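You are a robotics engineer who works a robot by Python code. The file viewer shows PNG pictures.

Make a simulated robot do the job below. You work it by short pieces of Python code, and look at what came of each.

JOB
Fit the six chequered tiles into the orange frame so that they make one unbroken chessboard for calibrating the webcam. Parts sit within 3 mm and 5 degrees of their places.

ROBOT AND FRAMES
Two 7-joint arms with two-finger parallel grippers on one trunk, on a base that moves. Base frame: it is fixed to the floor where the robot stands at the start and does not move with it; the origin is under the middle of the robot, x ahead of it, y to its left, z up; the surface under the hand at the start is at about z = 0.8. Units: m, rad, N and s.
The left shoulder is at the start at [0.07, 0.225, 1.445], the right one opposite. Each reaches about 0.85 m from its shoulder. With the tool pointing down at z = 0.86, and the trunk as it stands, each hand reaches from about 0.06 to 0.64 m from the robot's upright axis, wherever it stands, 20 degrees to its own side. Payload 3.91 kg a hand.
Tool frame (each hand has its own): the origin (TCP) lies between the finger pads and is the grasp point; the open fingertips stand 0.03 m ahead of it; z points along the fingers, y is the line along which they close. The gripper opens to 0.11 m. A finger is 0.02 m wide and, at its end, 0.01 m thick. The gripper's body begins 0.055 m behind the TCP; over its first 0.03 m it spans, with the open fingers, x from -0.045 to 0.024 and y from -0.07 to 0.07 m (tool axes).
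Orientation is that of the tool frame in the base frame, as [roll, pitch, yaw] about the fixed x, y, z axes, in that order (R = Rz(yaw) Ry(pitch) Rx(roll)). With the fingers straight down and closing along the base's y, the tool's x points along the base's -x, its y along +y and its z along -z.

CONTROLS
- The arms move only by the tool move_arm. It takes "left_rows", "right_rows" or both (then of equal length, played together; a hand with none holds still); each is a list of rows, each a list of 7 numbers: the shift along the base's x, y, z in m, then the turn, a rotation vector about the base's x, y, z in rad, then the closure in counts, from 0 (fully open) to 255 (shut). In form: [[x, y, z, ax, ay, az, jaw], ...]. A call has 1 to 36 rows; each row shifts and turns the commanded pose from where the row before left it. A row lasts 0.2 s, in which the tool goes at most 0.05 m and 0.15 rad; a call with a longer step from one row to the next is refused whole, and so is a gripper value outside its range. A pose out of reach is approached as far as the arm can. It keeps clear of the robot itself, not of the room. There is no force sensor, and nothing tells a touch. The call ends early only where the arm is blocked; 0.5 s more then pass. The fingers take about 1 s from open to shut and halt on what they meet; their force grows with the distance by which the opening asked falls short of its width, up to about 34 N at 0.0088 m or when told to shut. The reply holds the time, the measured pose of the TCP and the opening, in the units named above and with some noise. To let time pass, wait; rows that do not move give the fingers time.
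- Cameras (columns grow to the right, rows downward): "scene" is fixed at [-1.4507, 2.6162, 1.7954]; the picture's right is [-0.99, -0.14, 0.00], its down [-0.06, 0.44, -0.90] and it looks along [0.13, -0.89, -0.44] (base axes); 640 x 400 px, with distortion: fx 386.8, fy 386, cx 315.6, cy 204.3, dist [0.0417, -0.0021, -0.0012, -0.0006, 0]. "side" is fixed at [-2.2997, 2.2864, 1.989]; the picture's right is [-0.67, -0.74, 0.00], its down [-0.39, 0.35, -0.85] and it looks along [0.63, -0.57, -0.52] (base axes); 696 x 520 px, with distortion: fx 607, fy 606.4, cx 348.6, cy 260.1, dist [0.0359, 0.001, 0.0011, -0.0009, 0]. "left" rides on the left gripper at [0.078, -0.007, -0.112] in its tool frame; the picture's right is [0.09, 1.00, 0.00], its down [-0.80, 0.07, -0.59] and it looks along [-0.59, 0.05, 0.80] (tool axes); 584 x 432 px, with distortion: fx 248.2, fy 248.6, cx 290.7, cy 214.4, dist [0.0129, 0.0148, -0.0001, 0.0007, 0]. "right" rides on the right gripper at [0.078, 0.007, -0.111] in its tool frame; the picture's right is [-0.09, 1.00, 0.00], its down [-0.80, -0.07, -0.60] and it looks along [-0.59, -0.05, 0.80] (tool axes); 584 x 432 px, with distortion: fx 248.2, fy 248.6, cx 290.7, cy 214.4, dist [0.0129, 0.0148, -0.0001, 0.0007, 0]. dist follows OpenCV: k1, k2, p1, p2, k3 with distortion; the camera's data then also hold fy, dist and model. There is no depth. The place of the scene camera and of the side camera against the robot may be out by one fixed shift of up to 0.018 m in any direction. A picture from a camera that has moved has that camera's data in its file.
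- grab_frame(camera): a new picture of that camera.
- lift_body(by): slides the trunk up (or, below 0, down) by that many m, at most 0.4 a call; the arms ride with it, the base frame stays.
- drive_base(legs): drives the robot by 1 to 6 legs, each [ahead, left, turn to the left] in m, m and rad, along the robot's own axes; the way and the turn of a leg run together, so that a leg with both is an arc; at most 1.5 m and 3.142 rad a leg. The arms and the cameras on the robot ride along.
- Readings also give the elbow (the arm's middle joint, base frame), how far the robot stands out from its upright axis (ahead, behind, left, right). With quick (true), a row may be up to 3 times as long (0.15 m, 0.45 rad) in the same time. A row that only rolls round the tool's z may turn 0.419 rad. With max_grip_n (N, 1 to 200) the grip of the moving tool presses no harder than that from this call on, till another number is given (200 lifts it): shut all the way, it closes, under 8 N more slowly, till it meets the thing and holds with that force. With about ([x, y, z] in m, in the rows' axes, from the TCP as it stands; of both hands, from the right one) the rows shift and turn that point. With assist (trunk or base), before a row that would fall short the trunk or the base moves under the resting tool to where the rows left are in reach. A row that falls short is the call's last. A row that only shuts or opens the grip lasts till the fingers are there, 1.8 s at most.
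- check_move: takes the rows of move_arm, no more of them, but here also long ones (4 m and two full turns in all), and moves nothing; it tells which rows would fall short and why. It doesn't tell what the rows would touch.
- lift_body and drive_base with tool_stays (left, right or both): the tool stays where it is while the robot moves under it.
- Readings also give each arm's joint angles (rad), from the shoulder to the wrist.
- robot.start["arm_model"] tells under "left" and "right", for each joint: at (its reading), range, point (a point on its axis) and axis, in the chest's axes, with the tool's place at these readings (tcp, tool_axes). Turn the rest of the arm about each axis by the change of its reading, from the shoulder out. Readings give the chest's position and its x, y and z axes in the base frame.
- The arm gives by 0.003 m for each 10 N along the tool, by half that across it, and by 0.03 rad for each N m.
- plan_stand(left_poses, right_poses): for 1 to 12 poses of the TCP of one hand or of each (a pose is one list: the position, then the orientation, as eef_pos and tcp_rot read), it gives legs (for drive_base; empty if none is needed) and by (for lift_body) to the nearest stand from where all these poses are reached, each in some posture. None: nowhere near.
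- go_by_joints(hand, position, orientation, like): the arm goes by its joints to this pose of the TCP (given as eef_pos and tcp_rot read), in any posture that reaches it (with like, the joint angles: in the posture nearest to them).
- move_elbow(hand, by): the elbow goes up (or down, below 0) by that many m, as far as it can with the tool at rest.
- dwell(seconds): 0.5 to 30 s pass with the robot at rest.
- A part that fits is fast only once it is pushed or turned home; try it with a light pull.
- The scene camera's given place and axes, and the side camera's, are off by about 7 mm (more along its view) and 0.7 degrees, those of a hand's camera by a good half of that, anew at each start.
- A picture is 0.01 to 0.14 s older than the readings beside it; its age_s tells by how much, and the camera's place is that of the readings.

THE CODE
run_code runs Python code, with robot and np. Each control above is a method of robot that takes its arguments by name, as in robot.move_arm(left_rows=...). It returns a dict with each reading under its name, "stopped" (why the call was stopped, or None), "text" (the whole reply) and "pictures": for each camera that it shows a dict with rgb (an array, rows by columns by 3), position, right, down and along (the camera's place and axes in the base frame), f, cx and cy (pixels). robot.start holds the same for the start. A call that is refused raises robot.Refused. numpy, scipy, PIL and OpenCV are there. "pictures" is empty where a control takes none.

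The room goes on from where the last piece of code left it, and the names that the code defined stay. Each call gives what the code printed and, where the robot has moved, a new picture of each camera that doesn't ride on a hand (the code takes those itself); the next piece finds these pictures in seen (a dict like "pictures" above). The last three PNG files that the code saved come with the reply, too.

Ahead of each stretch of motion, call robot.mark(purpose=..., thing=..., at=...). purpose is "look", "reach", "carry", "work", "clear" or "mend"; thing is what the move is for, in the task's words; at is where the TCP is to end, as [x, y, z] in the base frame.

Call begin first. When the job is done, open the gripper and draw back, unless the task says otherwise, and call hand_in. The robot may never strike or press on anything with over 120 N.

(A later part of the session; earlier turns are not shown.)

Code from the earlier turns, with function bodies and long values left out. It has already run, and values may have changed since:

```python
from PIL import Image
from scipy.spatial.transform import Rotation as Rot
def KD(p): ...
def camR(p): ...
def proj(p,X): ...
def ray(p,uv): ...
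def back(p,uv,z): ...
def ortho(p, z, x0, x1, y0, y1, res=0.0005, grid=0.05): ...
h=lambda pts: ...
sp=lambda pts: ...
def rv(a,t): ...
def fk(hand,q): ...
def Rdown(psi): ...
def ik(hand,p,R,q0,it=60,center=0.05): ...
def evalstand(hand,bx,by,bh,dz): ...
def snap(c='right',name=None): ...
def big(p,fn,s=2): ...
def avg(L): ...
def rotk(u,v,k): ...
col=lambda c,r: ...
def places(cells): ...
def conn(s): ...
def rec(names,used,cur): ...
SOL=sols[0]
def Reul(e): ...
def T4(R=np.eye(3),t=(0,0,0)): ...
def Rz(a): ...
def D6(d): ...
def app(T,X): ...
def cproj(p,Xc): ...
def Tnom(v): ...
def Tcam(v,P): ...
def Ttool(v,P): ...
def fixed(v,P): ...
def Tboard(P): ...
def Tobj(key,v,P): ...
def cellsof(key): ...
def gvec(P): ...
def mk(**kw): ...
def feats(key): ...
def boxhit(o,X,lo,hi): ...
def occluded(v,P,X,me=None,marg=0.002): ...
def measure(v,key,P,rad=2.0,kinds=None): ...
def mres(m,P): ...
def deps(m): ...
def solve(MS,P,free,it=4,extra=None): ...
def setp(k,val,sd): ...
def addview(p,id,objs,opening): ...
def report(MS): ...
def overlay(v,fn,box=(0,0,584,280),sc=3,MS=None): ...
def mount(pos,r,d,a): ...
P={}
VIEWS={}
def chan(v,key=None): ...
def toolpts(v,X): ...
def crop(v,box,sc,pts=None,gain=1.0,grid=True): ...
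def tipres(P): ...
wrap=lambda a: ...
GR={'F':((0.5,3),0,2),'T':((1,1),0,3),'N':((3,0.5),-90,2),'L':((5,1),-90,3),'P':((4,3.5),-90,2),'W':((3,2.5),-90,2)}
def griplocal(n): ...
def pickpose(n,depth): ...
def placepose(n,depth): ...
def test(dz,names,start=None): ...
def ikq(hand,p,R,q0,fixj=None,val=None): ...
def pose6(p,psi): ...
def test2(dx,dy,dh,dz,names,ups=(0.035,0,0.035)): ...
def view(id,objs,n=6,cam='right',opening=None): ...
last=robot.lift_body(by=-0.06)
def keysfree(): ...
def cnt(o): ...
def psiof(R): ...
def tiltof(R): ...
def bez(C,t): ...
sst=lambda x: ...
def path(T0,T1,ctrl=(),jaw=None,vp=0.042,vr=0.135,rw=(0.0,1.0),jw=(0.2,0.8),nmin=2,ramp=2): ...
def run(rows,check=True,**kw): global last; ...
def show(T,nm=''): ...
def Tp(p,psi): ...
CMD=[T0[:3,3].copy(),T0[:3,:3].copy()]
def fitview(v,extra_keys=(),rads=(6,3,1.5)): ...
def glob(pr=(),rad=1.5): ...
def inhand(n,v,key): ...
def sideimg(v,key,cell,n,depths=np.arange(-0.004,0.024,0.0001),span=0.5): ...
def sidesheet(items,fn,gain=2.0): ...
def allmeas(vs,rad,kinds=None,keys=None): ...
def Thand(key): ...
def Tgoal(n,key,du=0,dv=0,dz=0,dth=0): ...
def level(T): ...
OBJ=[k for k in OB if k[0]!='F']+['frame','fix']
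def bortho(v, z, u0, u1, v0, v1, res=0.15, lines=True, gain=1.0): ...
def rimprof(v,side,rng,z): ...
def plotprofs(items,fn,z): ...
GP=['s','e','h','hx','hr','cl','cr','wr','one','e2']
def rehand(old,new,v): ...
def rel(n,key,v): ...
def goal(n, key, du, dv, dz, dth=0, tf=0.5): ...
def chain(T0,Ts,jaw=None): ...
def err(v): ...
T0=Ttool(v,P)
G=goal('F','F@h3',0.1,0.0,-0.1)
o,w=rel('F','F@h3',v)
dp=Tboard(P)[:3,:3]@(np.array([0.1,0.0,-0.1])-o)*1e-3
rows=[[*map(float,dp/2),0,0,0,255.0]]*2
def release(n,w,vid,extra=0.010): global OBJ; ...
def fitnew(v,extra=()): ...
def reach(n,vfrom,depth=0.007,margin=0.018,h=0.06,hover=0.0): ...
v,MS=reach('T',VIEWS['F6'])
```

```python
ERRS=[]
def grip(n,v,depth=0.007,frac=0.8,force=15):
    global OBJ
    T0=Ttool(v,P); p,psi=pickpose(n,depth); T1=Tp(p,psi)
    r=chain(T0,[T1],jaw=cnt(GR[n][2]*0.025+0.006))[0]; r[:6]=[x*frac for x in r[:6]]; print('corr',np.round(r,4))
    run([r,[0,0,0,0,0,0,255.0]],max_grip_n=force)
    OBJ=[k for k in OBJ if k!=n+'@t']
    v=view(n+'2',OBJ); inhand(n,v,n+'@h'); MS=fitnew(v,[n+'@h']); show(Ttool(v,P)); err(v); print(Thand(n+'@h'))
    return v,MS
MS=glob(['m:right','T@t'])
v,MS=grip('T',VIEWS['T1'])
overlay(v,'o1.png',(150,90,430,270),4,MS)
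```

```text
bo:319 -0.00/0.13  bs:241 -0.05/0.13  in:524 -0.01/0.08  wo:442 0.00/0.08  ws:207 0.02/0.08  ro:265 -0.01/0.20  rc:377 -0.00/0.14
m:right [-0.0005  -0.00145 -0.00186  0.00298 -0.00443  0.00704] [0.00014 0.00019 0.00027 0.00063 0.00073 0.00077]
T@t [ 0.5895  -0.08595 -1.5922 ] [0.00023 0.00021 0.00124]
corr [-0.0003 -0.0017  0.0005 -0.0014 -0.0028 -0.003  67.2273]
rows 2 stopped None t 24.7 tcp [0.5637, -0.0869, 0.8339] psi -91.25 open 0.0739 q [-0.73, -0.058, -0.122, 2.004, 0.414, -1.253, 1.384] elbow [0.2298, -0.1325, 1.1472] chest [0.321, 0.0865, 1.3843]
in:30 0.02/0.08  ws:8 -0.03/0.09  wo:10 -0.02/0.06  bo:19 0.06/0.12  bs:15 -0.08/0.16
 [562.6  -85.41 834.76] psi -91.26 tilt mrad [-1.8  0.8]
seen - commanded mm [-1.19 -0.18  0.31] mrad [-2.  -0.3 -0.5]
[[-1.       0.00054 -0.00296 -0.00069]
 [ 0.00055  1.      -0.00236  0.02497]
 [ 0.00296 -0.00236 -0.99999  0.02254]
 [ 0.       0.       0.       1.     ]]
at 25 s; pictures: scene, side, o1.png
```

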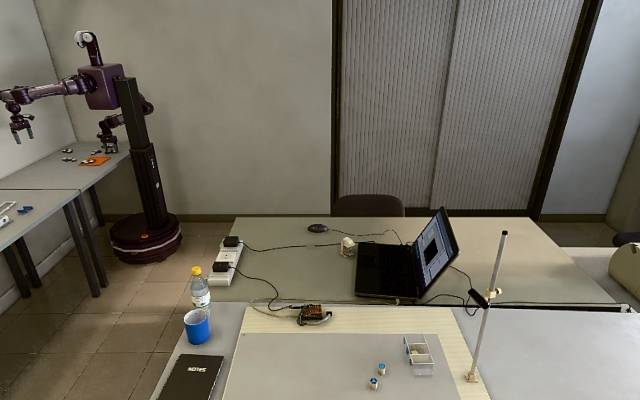

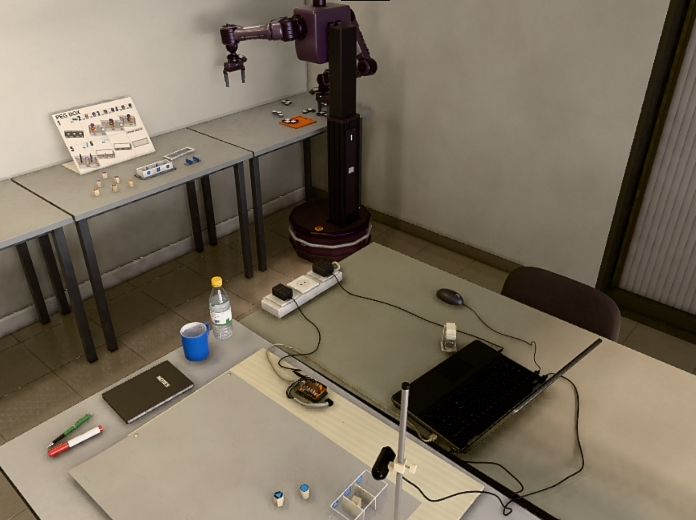

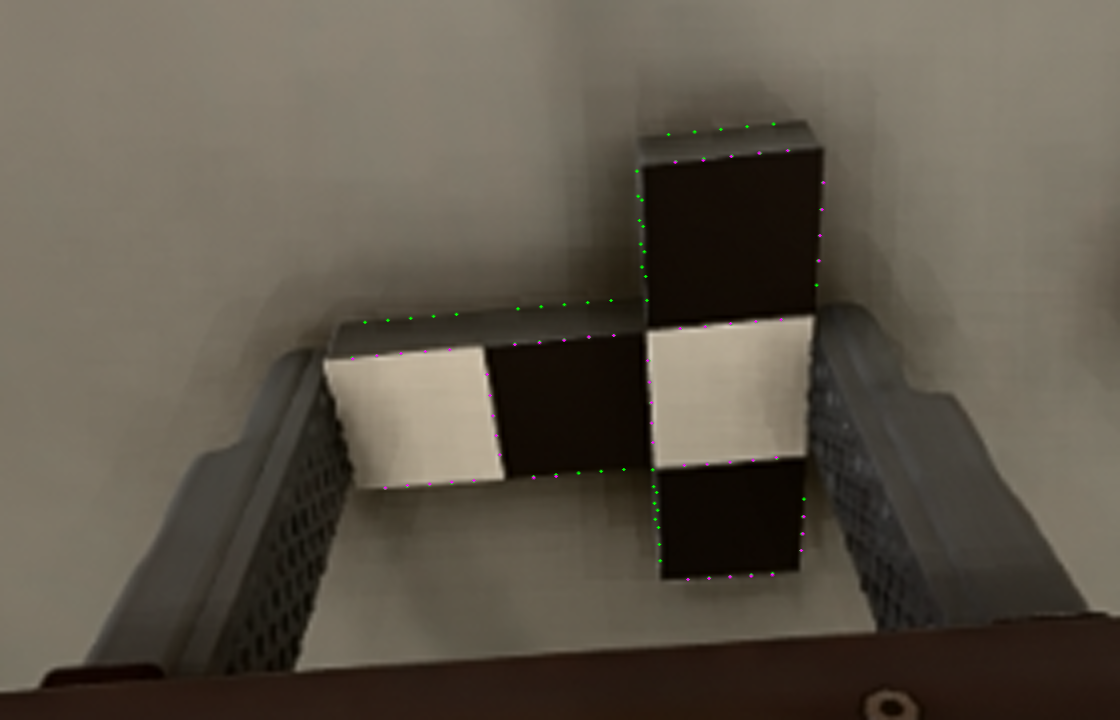

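```python
BIAS=np.array([-0.0002,-0.0002,0.0]); RB=np.array([0.0005,0.0005,0.001])
def Tcmd(): return T4(Rot.from_rotvec(RB).as_matrix()@CMD[1],CMD[0]+BIAS)
def carry(n,off,h=0.06):
    key=n+'@h'; T0=Tcmd(); T1=goal(n,key,*off,tf=0.0); z=np.array([0,0,1.])
    rows=path(T0,T1,[T0[:3,3]+0.04*z,T0[:3,3]+h*z,T1[:3,3]+(h-0.015)*z,T1[:3,3]+0.025*z],rw=(0.12,0.85),ramp=3)
    X=T0[:3,3]+np.cumsum(np.array(rows)[:,:3],0); print(X.round(3).T)
    robot.mark(purpose='carry',thing=n+'-shaped tile',at=[float(x) for x in Tgoal(n,key)[:3,3]])
    run(rows); show(T1,'aim')
    v=view(n+'3',OBJ+[key]); rehand(key,key+'2',v); MS=fitnew(v,[key+'2']); print(P[key+'2']); rel(n,key+'2',v); err(v)
    return v,MS
v,MS=carry('T',(-2.5,-2.5,16.5))
overlay(v,'o1.png',(50,0,450,270),3,MS)
```

```text
[[ 0.564  0.563  0.562  0.56   0.558  0.556  0.553  0.551  0.548  0.546  0.543  0.541  0.539  0.536  0.535  0.534  0.534]
 [-0.085 -0.08  -0.071 -0.056 -0.039 -0.021 -0.001  0.019  0.039  0.06   0.08   0.1    0.119  0.136  0.148  0.157  0.158]
 [ 0.845  0.859  0.867  0.874  0.879  0.883  0.885  0.887  0.888  0.888  0.888  0.886  0.884  0.88   0.875  0.865  0.855]]
rows 17 stopped None t 28.5 tcp [0.5344, 0.1575, 0.8543] psi 6.51 open 0.0739 q [-0.12, 0.204, -1.049, 1.744, 0.038, -1.51, 1.038] elbow [0.3976, -0.1746, 1.0839] chest [0.3227, 0.0867, 1.3846]
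aim [533.79 158.1  855.19] psi 6.88 tilt mrad [0. 0.]
ro:22 0.15/0.15  rc:38 0.06/0.17  bo:32 -0.06/0.12  in:33 -0.01/0.13  wo:9 0.08/0.22  bs:10 -0.24/0.12  ws:5 0.16/0.04
[ 0.00015  0.00003 -0.00038 -0.00291 -0.00298 -0.0025 ]
T@h2 offset u,v,z mm [-1.6  -1.98 16.  ] yaw deg -0.42 tilt mrad [-4.1 -0.7]
seen - commanded mm [ 0.34 -1.05 -0.16] mrad [-1.2  4.5 -3.8]
at 29 s; pictures: scene, side, o1.png
```

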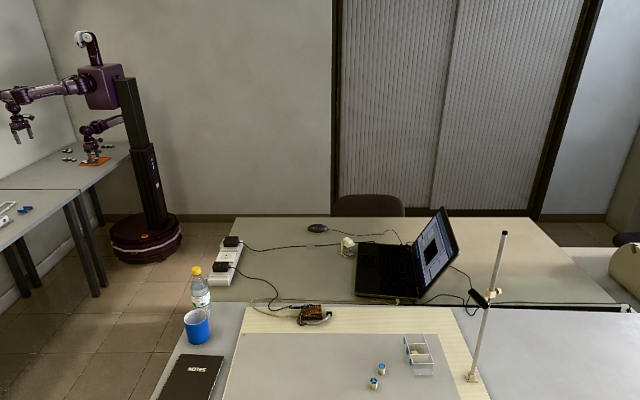

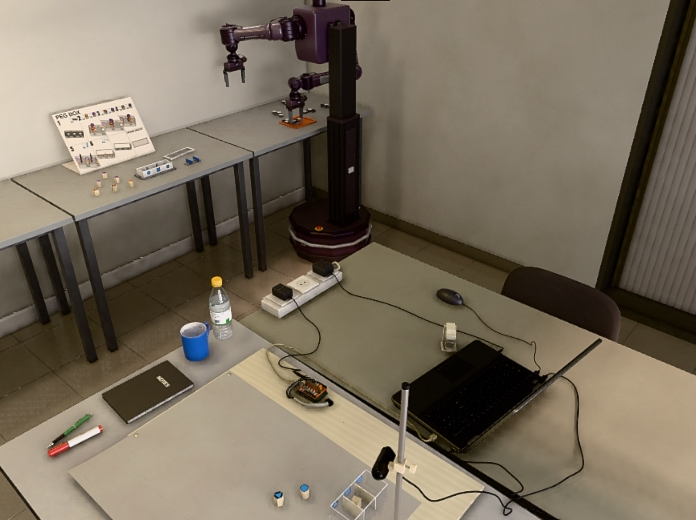

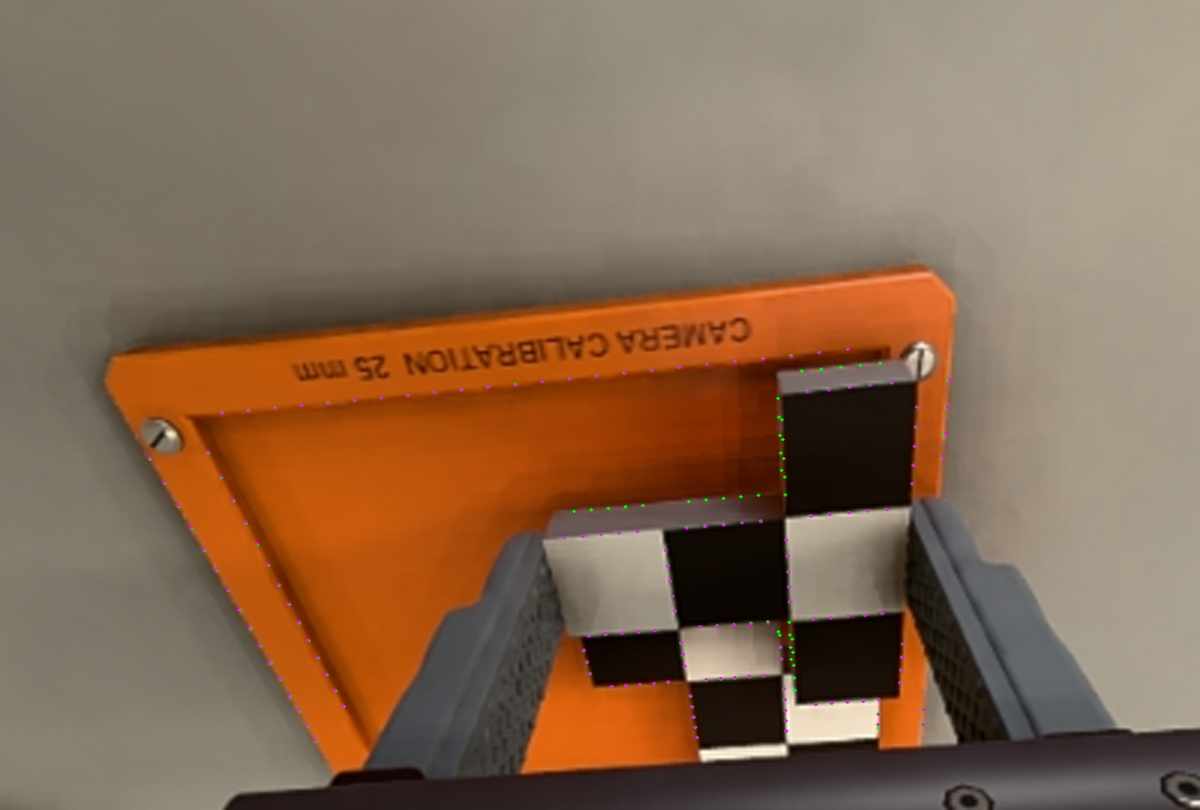

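```python
def Tblend(v,a=0.25):
    Ts=Ttool(v,P); Tc=Tcmd(); w=Rot.from_matrix(Ts[:3,:3]@Tc[:3,:3].T).as_rotvec()
    return T4(Rot.from_rotvec(a*w).as_matrix()@Tc[:3,:3],Tc[:3,3]+a*(Ts[:3,3]-Tc[:3,3]))
def insert(n,key,v,offs,vid,newkey,a=0.25,tf=0.3):
    rows=chain(Tblend(v,a),[goal(n,key,*o,tf=tf) for o in offs]); print((np.array(rows)[:,:6]*1e3).round(1))
    run(rows)
    v=view(vid,OBJ+[key]); rehand(key,newkey,v)
    fk_=[k for k in OBJ if '@f' in k]
    MS=fitnew(v,[newkey]); print(P[newkey]); rel(n,newkey,v); err(v)
    return v,MS
MS=glob(['m:right','F@f','hr'])
v,MS=insert('T','T@h2',VIEWS['T3'],[(-2,-2,12.5),(-1.8,-1.8,8.5),(0,0,6),(0.25,0.25,3),(0.25,0.25,0.0)],'T4','T@h3')
overlay(v,'o1.png',(150,90,400,270),5,MS)
```

```text
bo:370 -0.00/0.13  bs:266 -0.04/0.15  in:587 -0.00/0.08  wo:461 0.00/0.08  ws:221 0.02/0.08  ro:287 -0.00/0.18  rc:415 -0.00/0.14
m:right [-0.00056 -0.00143 -0.00197  0.00295 -0.00412  0.00699] [0.00014 0.00018 0.00024 0.00061 0.00069 0.00073]
F@f [ 0.00069  0.00052 -0.00367] [0.00006 0.00008 0.0011 ]
hr [0.0029] [0.00014]
[[ 0.3 -0.3 -3.7 -0.3 -1.1  3.5]
 [ 0.2 -0.2 -4.   0.   0.   0. ]
 [ 2.  -1.6 -2.5  0.   0.   0. ]
 [ 0.3 -0.2 -3.   0.   0.   0. ]
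 [ 0.   0.  -3.   0.   0.   0. ]]
rows 5 stopped None t 30.3 tcp [0.5369, 0.1548, 0.8391] psi 7.37 open 0.0738 q [-0.12, 0.202, -1.04, 1.7, 0.031, -1.459, 1.026] elbow [0.3982, -0.175, 1.0891] chest [0.3223, 0.0863, 1.3847]
ro:20 0.06/0.13  rc:38 -0.01/0.17  bo:30 -0.04/0.10  in:32 0.01/0.11  wo:12 0.04/0.08  ws:15 0.03/0.09  bs:15 -0.16/0.22
[-0.       0.00002  0.00002 -0.00152  0.00093 -0.00051]
T@h3 offset u,v,z mm [0.66 0.5  0.47] yaw deg 0.17 tilt mrad [1.2 0.8]
seen - commanded mm [ 0.26 -0.9   0.32] mrad [ 2.6 -0.   3.2]
at 30 s; pictures: scene, side, o1.png
```

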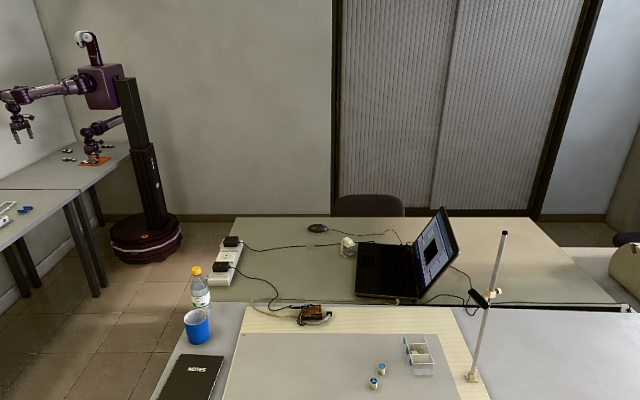

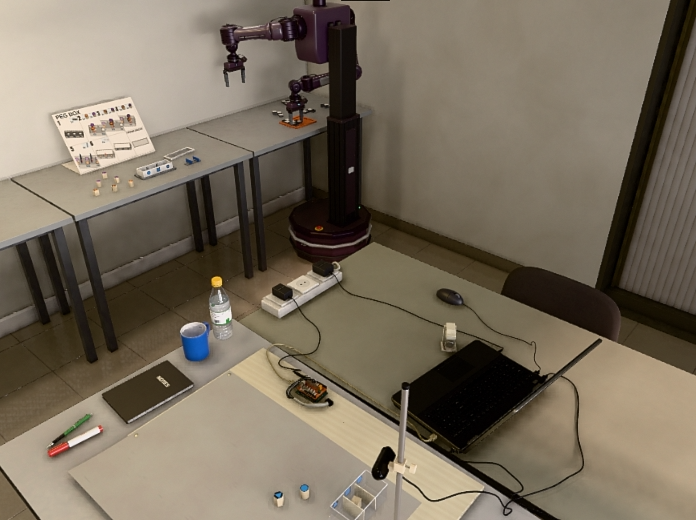

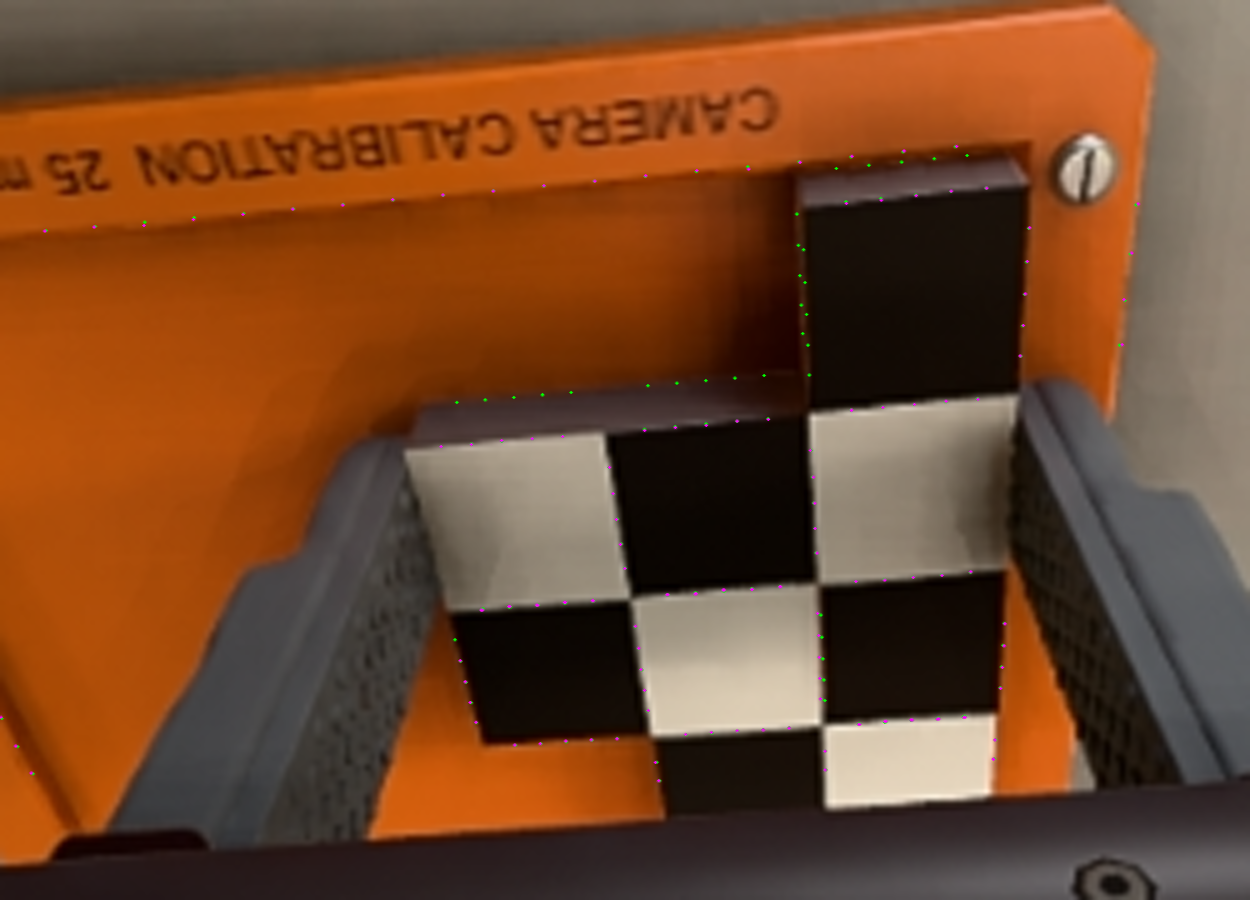

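```python
_measure=measure
def bcells(key):
    if key=='fix': return {(0,4)}
    return set(SOL[key[0]][3])
def measure(v,key,P,rad=2.0,kinds=None):
    m=_measure(v,key,P,rad,kinds)
    if m is None or key=='frame' or '@t' in key: return m
    Tb=np.linalg.inv(Tboard(P)); A=Tb@Tobj(key,v,P)
    if not(-0.02<A[0,3]<0.15 and -0.02<A[1,3]<0.12): return m
    occ=set()
    for k in v['objs']:
        if k!=key and k!='frame' and '@t' not in k:
            z=(Tb@Tobj(k,v,P))[2,3]
            if abs(z-A[2,3])<0.004: occ|=bcells(k)
    Xl=m['M']@gvec(P); nl=-(m['M'][:,:,GP.index('e')]+m['M'][:,:,GP.index('e2')])
    cb=np.round(app(A,Xl+0.012*nl)[:,:2]/P['s'][0]).astype(int)
    seam=np.array([tuple(c) in occ for c in cb])&(m['kind']!='in')
    keep=~(seam&np.isin(m['kind'],['bo','bs']))
    m['bi']=np.where(seam,0,m['bi'])
    if not keep.any(): return None
    return {k:(x[keep] if isinstance(x,np.ndarray) else x) for k,x in m.items()}
EP=[0]
def refresh(v=None):
    # placed tiles may have been nudged: give them new poses from here on
    global OBJ
    EP[0]+=1; mp={}
    for k in OBJ:
        if '@f' in k: mp[k]=k[0]+'@f'+str(EP[0]); setp(mp[k],P[k],[0.0004,0.0004,0.006])
    OBJ=[mp.get(k,k) for k in OBJ]
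    if v is not None: v['objs']=[mp.get(k,k) for k in v['objs']]
    return list(mp.values())
def release(n,w,vid,extra=0.010):
    global OBJ
    robot.mark(purpose='clear',thing=n+'-shaped tile',at=[float(x) for x in CMD[0]])
    run([[0,0,0,0,0,0,cnt(w+extra)]],check=False)
    ks=refresh(); setp(n+'@f',[0,0,0],[0.003,0.003,0.05]); OBJ=OBJ+[n+'@f']; ks.append(n+'@f')
    v=view(vid,OBJ); MS=fitnew(v,ks); err(v)
    for k in ks: rel(k[0],k,v)
    return v,MS
def reach(n,depth=0.007,margin=0.018,h=0.06,hover=0.0):
    T0=Tcmd(); p,psi=pickpose(n,depth); T1=Tp(p+[0,0,hover],psi); z=np.array([0,0,1.])
    rows=path(T0,T1,[T0[:3,3]+0.035*z,T0[:3,3]+h*z,T1[:3,3]+h*z,T1[:3,3]+0.04*z],jaw=cnt(GR[n][2]*0.025+margin),rw=(0.15,0.8),jw=(0.2,0.7),ramp=3)
    X=T0[:3,3]+np.cumsum(np.array(rows)[:,:3],0); print(X.round(3).T)
    robot.mark(purpose='reach',thing=n+'-shaped tile',at=[float(x) for x in p])
    run(rows); show(T1,'aim')
    v=view(n+'1',OBJ); MS=fitnew(v); show(Ttool(v,P),'seen'); err(v)
    return v,MS
v,MS=release('T',0.075,'T5')
Image.fromarray(bortho(v,12,-20,170,-20,145,res=0.2)).save('o2.png')
GR['N']=((3.07,0.5),-90,2)
if np.abs(P['T@f'][:2]).max()<0.0015:
    v,MS=reach('N'); overlay(v,'o1.png',(0,0,584,280),2,MS)
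```

```text
rows 1 stopped None t 31.1 tcp [0.5369, 0.1548, 0.8391] psi 7.37 open 0.0844 q [-0.122, 0.204, -1.037, 1.7, 0.03, -1.459, 1.025] elbow [0.4025, -0.1754, 1.0891] chest [0.3225, 0.0867, 1.3846]
ro:21 0.09/0.06  rc:41 -0.05/0.13  bo:22 -0.02/0.09  in:32 0.02/0.10  wo:21 -0.10/0.12  ws:15 0.02/0.13  bs:10 -0.14/0.13
seen - commanded mm [ 0.25 -1.03  0.22] mrad [3.6 1.7 3.4]
F@f1 offset u,v,z mm [0.83 0.39 0.  ] yaw deg -0.38 tilt mrad [0. 0.]
T@f offset u,v,z mm [0.88 0.43 0.  ] yaw deg 0.21 tilt mrad [0. 0.]
[[0.537 0.548 0.576 0.617 0.658 0.7   0.74  0.768 0.777 0.777]
 [0.156 0.154 0.15  0.144 0.138 0.132 0.126 0.122 0.121 0.121]
 [0.849 0.867 0.879 0.885 0.886 0.884 0.877 0.864 0.845 0.835]]
rows 10 stopped None t 34.1 tcp [0.7772, 0.1219, 0.8334] psi -23.53 open 0.0678 q [0.175, -0.105, -0.473, 1.229, 0.101, -1.424, 0.927] elbow [0.4836, -0.0788, 1.093] chest [0.3235, 0.0873, 1.3847]
aim [777.46 120.75 834.88] psi -23.63 tilt mrad [0. 0.]
ws:12 -0.09/0.06  bs:6 0.04/0.22  wo:30 -0.02/0.11  in:20 0.00/0.12  rv:1 -1.10/0.00
seen [777.22 121.24 833.22] psi -23.59 tilt mrad [-0.2 -2.6]
seen - commanded mm [-0.44  0.29 -1.66] mrad [ 0.5 -2.4  1.7]
at 34 s; pictures: scene, side, o2.png, o1.png
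```

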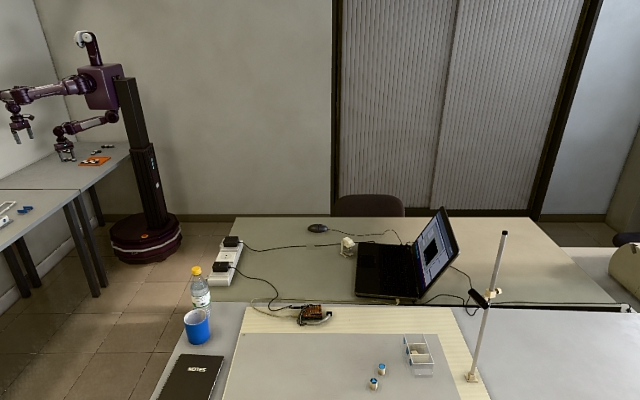

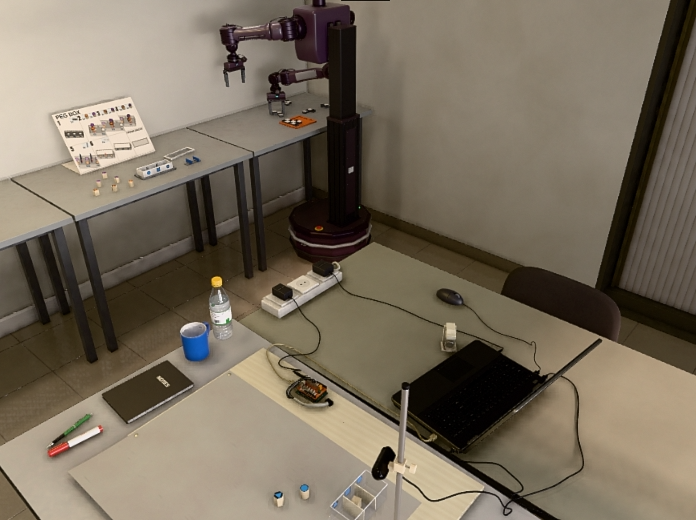

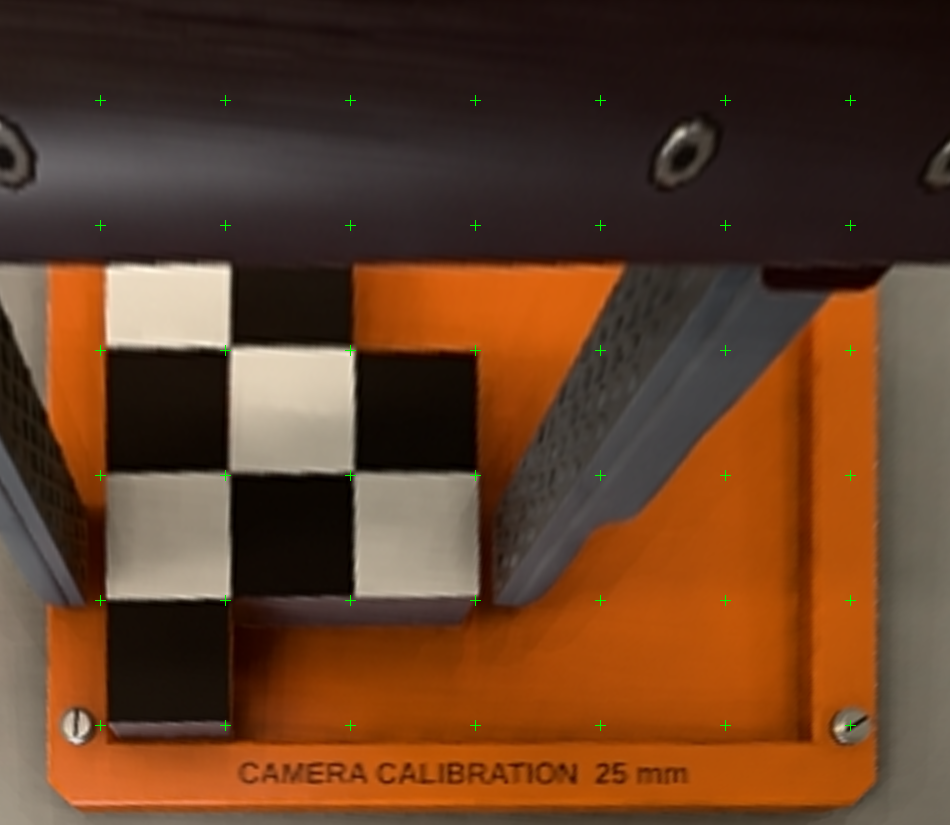

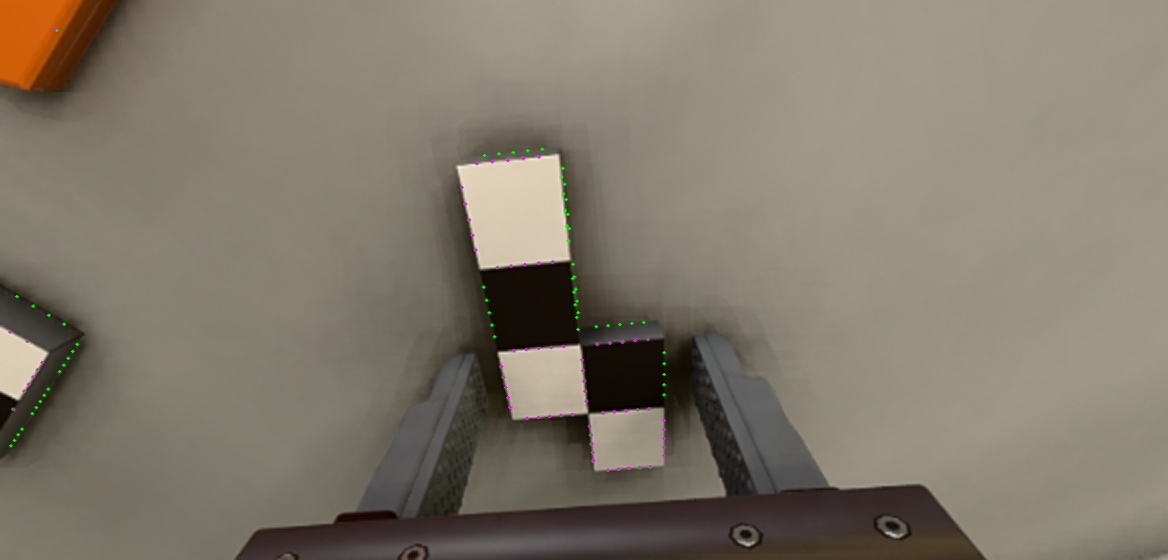

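```python
v,MS=grip('N',VIEWS['N1'],frac=0.65)
H=Thand('N@h'); print('depth',0.03-H[2,3])
overlay(v,'o1.png',(150,60,430,270),3,MS)
if abs(last['right_opening']-0.049)<0.001 and 0.005<0.03-H[2,3]<0.0085:
    v,MS=carry('N',(3.0,-2.3,16.5))
    overlay(v,'o2.png',(100,0,584,270),3,MS)
```

```text
corr [  0.0002  -0.0003   0.0011   0.0001   0.0017  -0.0005 125.1818]
rows 2 stopped None t 35.8 tcp [0.7787, 0.1202, 0.8348] psi -23.70 open 0.0487 q [0.175, -0.108, -0.464, 1.23, 0.098, -1.431, 0.922] elbow [0.4836, -0.0788, 1.093] chest [0.3235, 0.0873, 1.3847]
ws:12 -0.01/0.04  bs:7 0.00/0.18  rv:1 -0.16/0.00  wo:21 -0.02/0.06  in:19 -0.03/0.07
 [777.75 120.33 834.34] psi -23.63 tilt mrad [2.3 2.8]
seen - commanded mm [-0.06 -0.3  -1.62] mrad [2.9 1.3 1.6]
[[ 0.00152 -1.       0.00142  0.00195]
 [-0.99999 -0.00153 -0.00473 -0.01249]
 [ 0.00473 -0.00142 -0.99999  0.02242]
 [ 0.       0.       0.       1.     ]]
depth 0.007583733850853352
[[0.777 0.77  0.754 0.726 0.695 0.661 0.627 0.594 0.563 0.542 0.53  0.529]
 [0.12  0.12  0.118 0.116 0.113 0.111 0.108 0.105 0.102 0.101 0.1   0.1  ]
 [0.846 0.862 0.873 0.881 0.886 0.888 0.889 0.887 0.882 0.876 0.865 0.855]]
rows 12 stopped None t 38.6 tcp [0.5298, 0.0991, 0.8549] psi -82.88 open 0.0488 q [-0.239, 0.291, -1.061, 1.852, 0.7, -1.459, 1.965] elbow [0.3672, -0.2027, 1.0979] chest [0.3223, 0.0875, 1.3848]
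aim [529.08  99.56 854.94] psi -83.00 tilt mrad [0. 0.]
rc:25 0.08/0.21  ro:32 0.06/0.17  bo:35 -0.06/0.20  wo:48 -0.02/0.11  in:60 -0.04/0.08  ws:14 0.04/0.10  bs:5 0.11/0.08
[ 0.00004  0.00002 -0.      -0.00275  0.00159 -0.00026]
N@h2 offset u,v,z mm [ 3.49 -1.37 16.58] yaw deg -0.03 tilt mrad [ 4.8 -1. ]
seen - commanded mm [ 0.88 -0.5   0.06] mrad [-1.8  1.1  0.7]
at 39 s; pictures: scene, side, o1.png, o2.png
```

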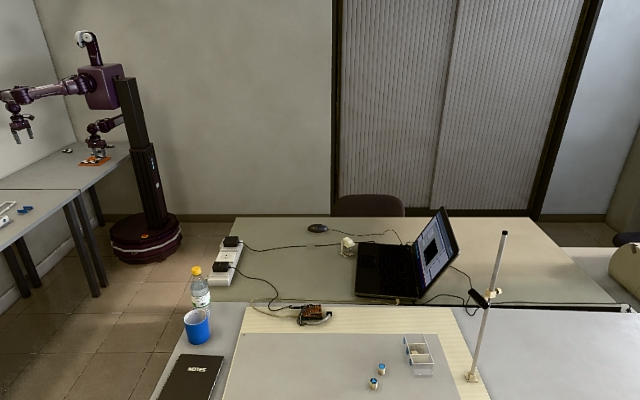

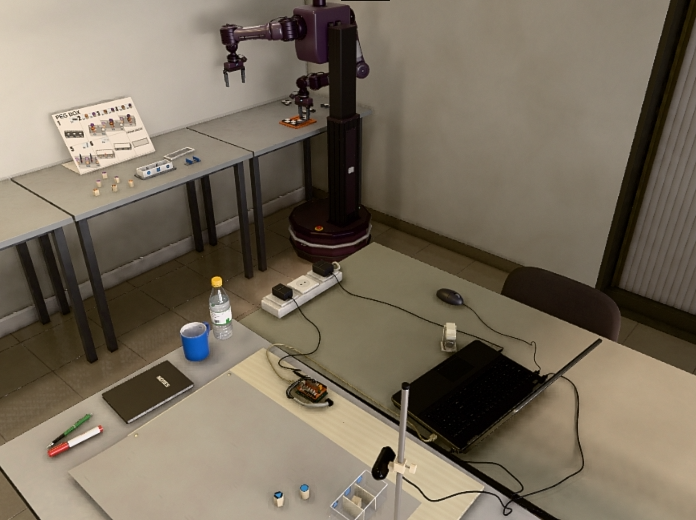

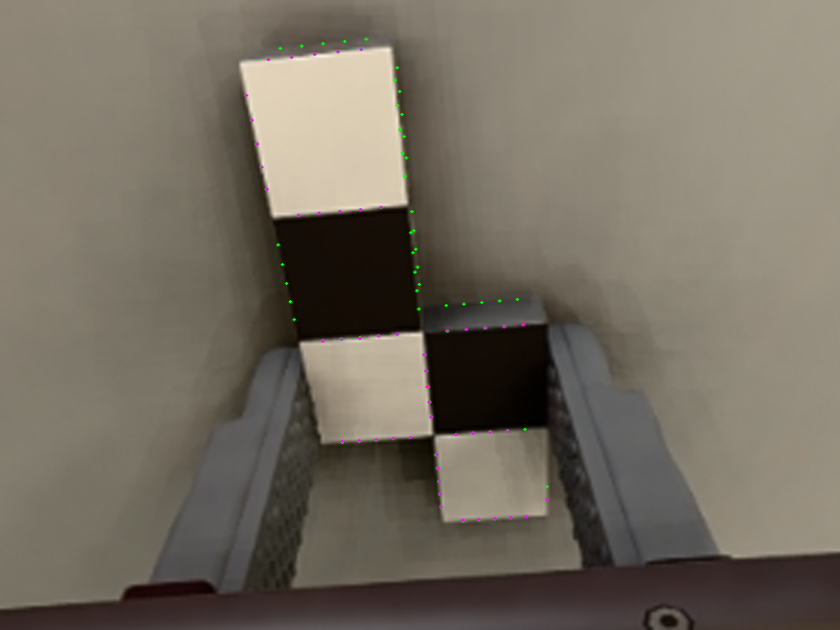

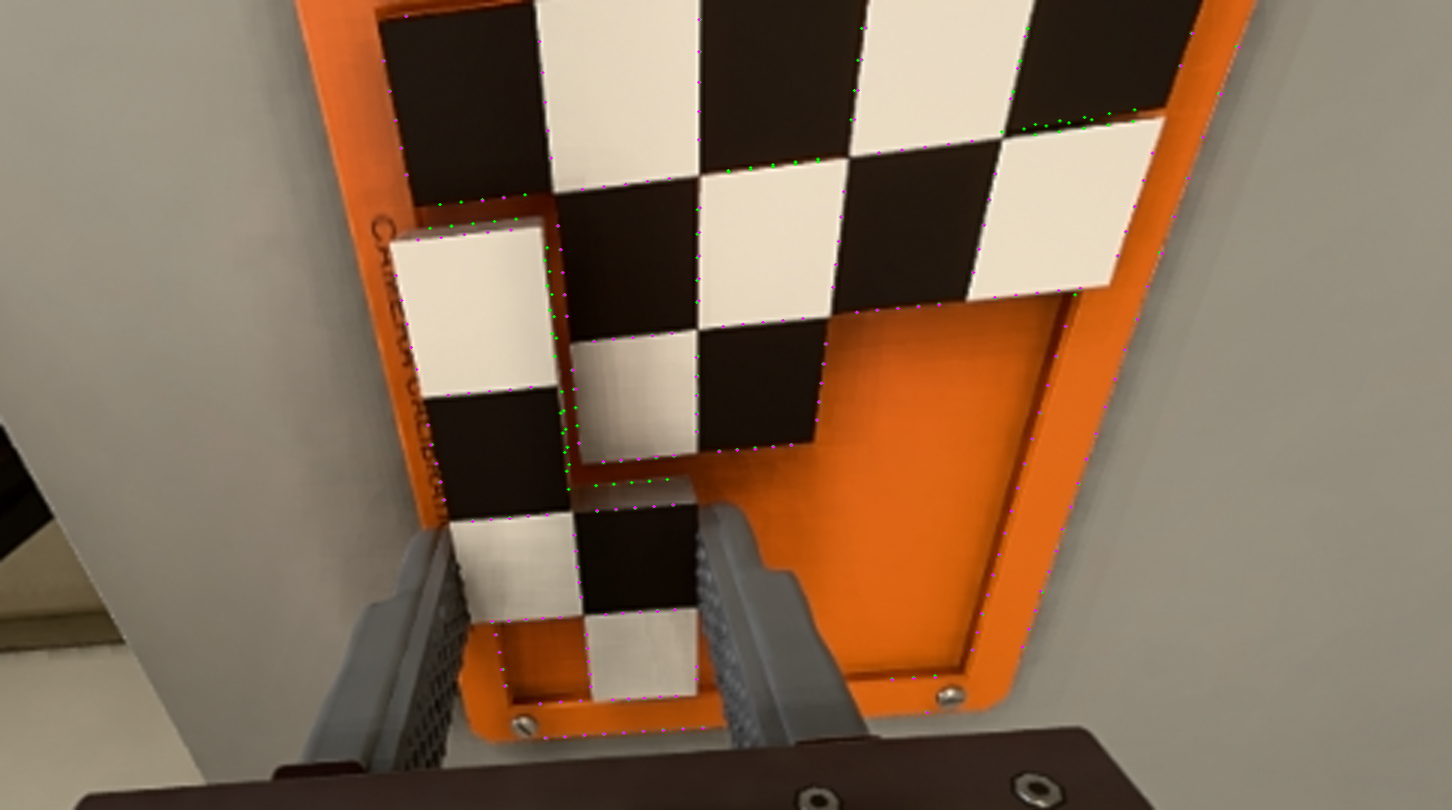

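```python
MS=glob(['m:right','hr','e','e2','cl','cr'])
for k in OBJ:
    if '@f' in k: rel(k[0],k,v)
def insert(n,key,v,offs,vid,newkey,a=0.25,tf=0.3):
    rows=chain(Tblend(v,a),[goal(n,key,*o,tf=tf) for o in offs]); print((np.array(rows)[:,:6]*1e3).round(1))
    run(rows); ks=refresh()
    v=view(vid,OBJ+[key]); rehand(key,newkey,v)
    MS=fitnew(v,[newkey]+ks); print(P[newkey]); rel(n,newkey,v); err(v)
    for k in ks: rel(k[0],k,v)
    return v,MS
v,MS=insert('N','N@h2',VIEWS['N3'],[(2.8,-2,12.5),(2.5,-1.8,8.5),(0.6,0.1,6),(-0.1,0.2,3),(-0.1,0.1,0.0)],'N4','N@h3')
overlay(v,'o2.png',(100,0,584,270),3,MS)
```

```text
bo:442 0.00/0.13  bs:294 -0.03/0.15  in:750 -0.01/0.08  wo:593 0.00/0.08  ws:289 0.01/0.09  ro:359 0.00/0.16  rc:517 -0.01/0.15  rv:2 -0.33/0.45
m:right [-0.00051 -0.00149 -0.00206  0.00291 -0.00432  0.00694] [0.00012 0.00016 0.0002  0.00053 0.0006  0.00066]
hr [0.00316] [0.0001]
e [0.00021] [0.00001]
e2 [0.00028] [0.00008]
cl [0.00105] [0.00004]
cr [0.00061] [0.00005]
F@f1 offset u,v,z mm [0.75 0.47 0.  ] yaw deg -0.21 tilt mrad [0. 0.]
T@f offset u,v,z mm [0.87 0.5  0.  ] yaw deg 0.31 tilt mrad [0. 0.]
[[-0.1  0.3 -4.3  0.3  0.7  0. ]
 [ 0.2  0.3 -4.   0.   0.   0. ]
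 [ 1.7  2.1 -2.5  0.   0.   0. ]
 [ 0.   0.7 -3.   0.   0.   0. ]
 [-0.1 -0.  -3.   0.   0.   0. ]]
rows 5 stopped None t 39.9 tcp [0.5307, 0.1022, 0.8395] psi -82.88 open 0.0492 q [-0.267, 0.246, -1.014, 1.791, 0.672, -1.41, 1.943] elbow [0.3545, -0.1934, 1.0951] chest [0.3221, 0.0873, 1.3849]
rc:22 0.18/0.15  ro:23 0.08/0.27  bo:28 -0.06/0.11  wo:42 0.01/0.08  ws:25 -0.04/0.09  in:60 -0.04/0.09
[-0.       0.00003 -0.00006  0.00097  0.0021   0.00053]
N@h3 offset u,v,z mm [-0.03  0.24  0.89] yaw deg 0.23 tilt mrad [ 3.4 -0.3]
seen - commanded mm [ 0.34 -0.26  0.9 ] mrad [-1.   3.6  4.8]
F@f2 offset u,v,z mm [0.8  0.47 0.  ] yaw deg -0.15 tilt mrad [0. 0.]
T@f2 offset u,v,z mm [0.4  0.38 0.  ] yaw deg 0.16 tilt mrad [0. 0.]
at 40 s; pictures: scene, side, o2.png
```

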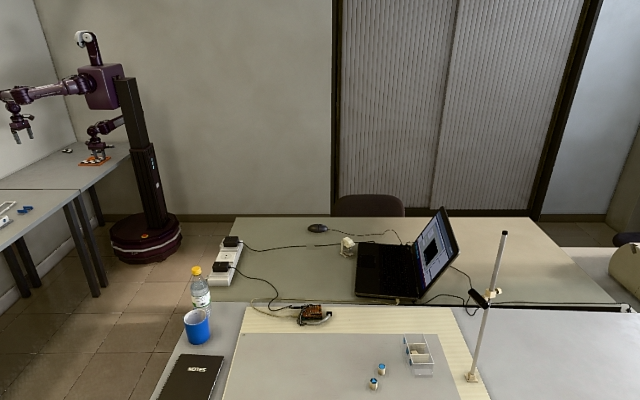

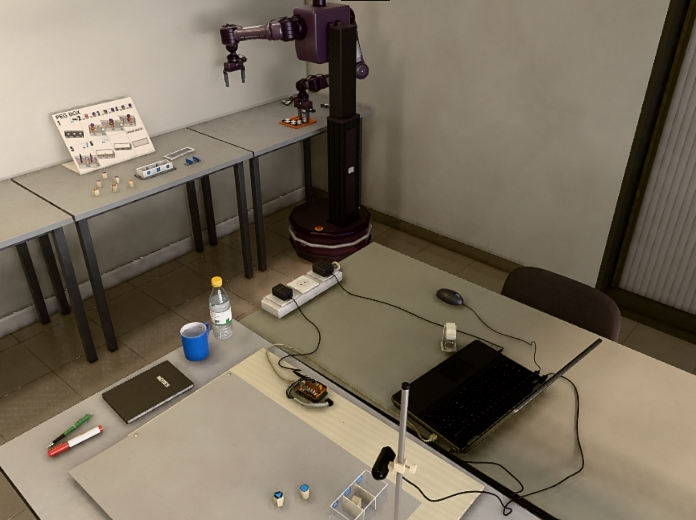

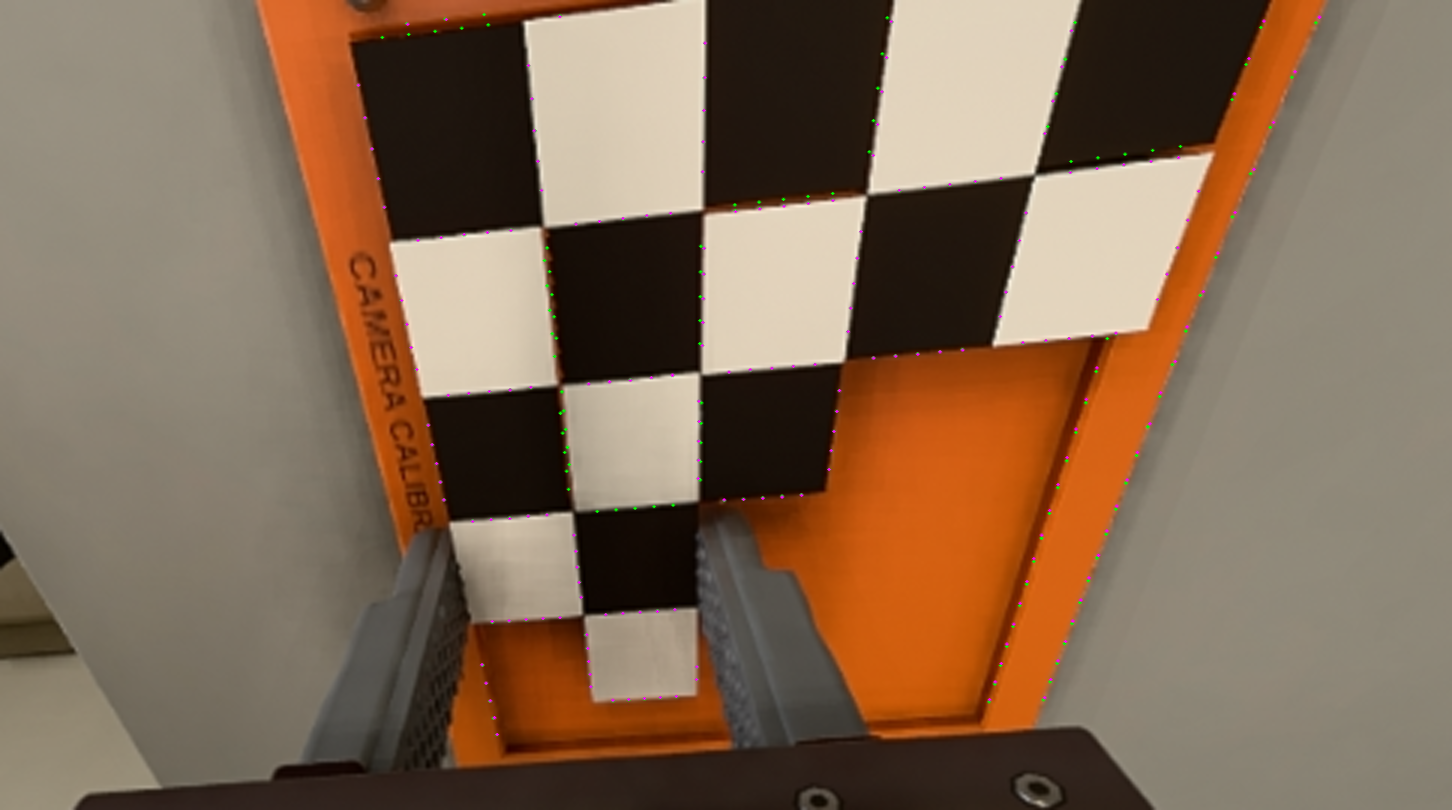

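```python
v,MS=release('N',0.05,'N5')
Image.fromarray(bortho(v,12,-20,170,-20,145,res=0.2)).save('o2.png')
GR['W']=((3.06,2.5),-90,2)
if np.abs(P['N@f'][:2]).max()<0.0015:
    v,MS=reach('W',depth=0.0058); overlay(v,'o1.png',(0,0,584,280),2,MS)
```

```text
rows 1 stopped None t 40.7 tcp [0.5299, 0.1031, 0.8387] psi -82.94 open 0.0596 q [-0.265, 0.251, -1.021, 1.794, 0.677, -1.405, 1.946] elbow [0.3579, -0.1951, 1.0954] chest [0.3227, 0.0869, 1.3847]
rc:23 0.11/0.17  ro:23 0.10/0.32  bo:31 -0.09/0.10  wo:60 0.00/0.07  ws:25 -0.03/0.05  in:60 -0.01/0.11
seen - commanded mm [ 1.18 -0.4   1.23] mrad [ 0.7 -2.   3.1]
F@f3 offset u,v,z mm [0.75 0.46 0.  ] yaw deg -0.09 tilt mrad [0. 0.]
T@f3 offset u,v,z mm [0.31 0.37 0.  ] yaw deg 0.18 tilt mrad [0. 0.]
N@f offset u,v,z mm [-0.02  0.49  0.  ] yaw deg 0.23 tilt mrad [0. 0.]
[[ 0.531  0.536  0.54   0.546  0.553  0.56   0.568  0.576  0.584  0.592  0.6    0.608  0.617  0.625  0.634  0.642  0.651  0.659  0.668  0.676  0.684
   0.689  0.689]
 [ 0.102  0.093  0.085  0.073  0.059  0.045  0.03   0.015 -0.001 -0.017 -0.033 -0.049 -0.066 -0.083 -0.1   -0.116 -0.133 -0.149 -0.166 -0.182 -0.199
  -0.208 -0.209]
 [ 0.848  0.863  0.868  0.873  0.876  0.879  0.881  0.883  0.884  0.885  0.886  0.886  0.886  0.886  0.885  0.884  0.882  0.88   0.876  0.872  0.863
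   0.846  0.836]]
rows 23 stopped None t 46.5 tcp [0.6898, -0.2083, 0.8376] psi 55.78 open 0.0668 q [-0.271, -0.042, 0.492, 1.717, -0.698, -1.421, -0.635] elbow [0.3546, -0.1322, 1.0914] chest [0.3226, 0.0863, 1.385]
aim [ 689.45 -208.58  835.93] psi 56.02 tilt mrad [0. 0.]
bo:23 -0.03/0.12  ws:10 -0.07/0.04  in:20 0.01/0.05  wo:10 -0.00/0.04  bs:5 0.16/0.14
seen [ 689.14 -210.34  837.26] psi 55.75 tilt mrad [0.6 0.8]
seen - commanded mm [-0.51 -1.97  1.33] mrad [-0.1  0.7 -3.9]
at 46 s; pictures: scene, side, o2.png, o1.png
```

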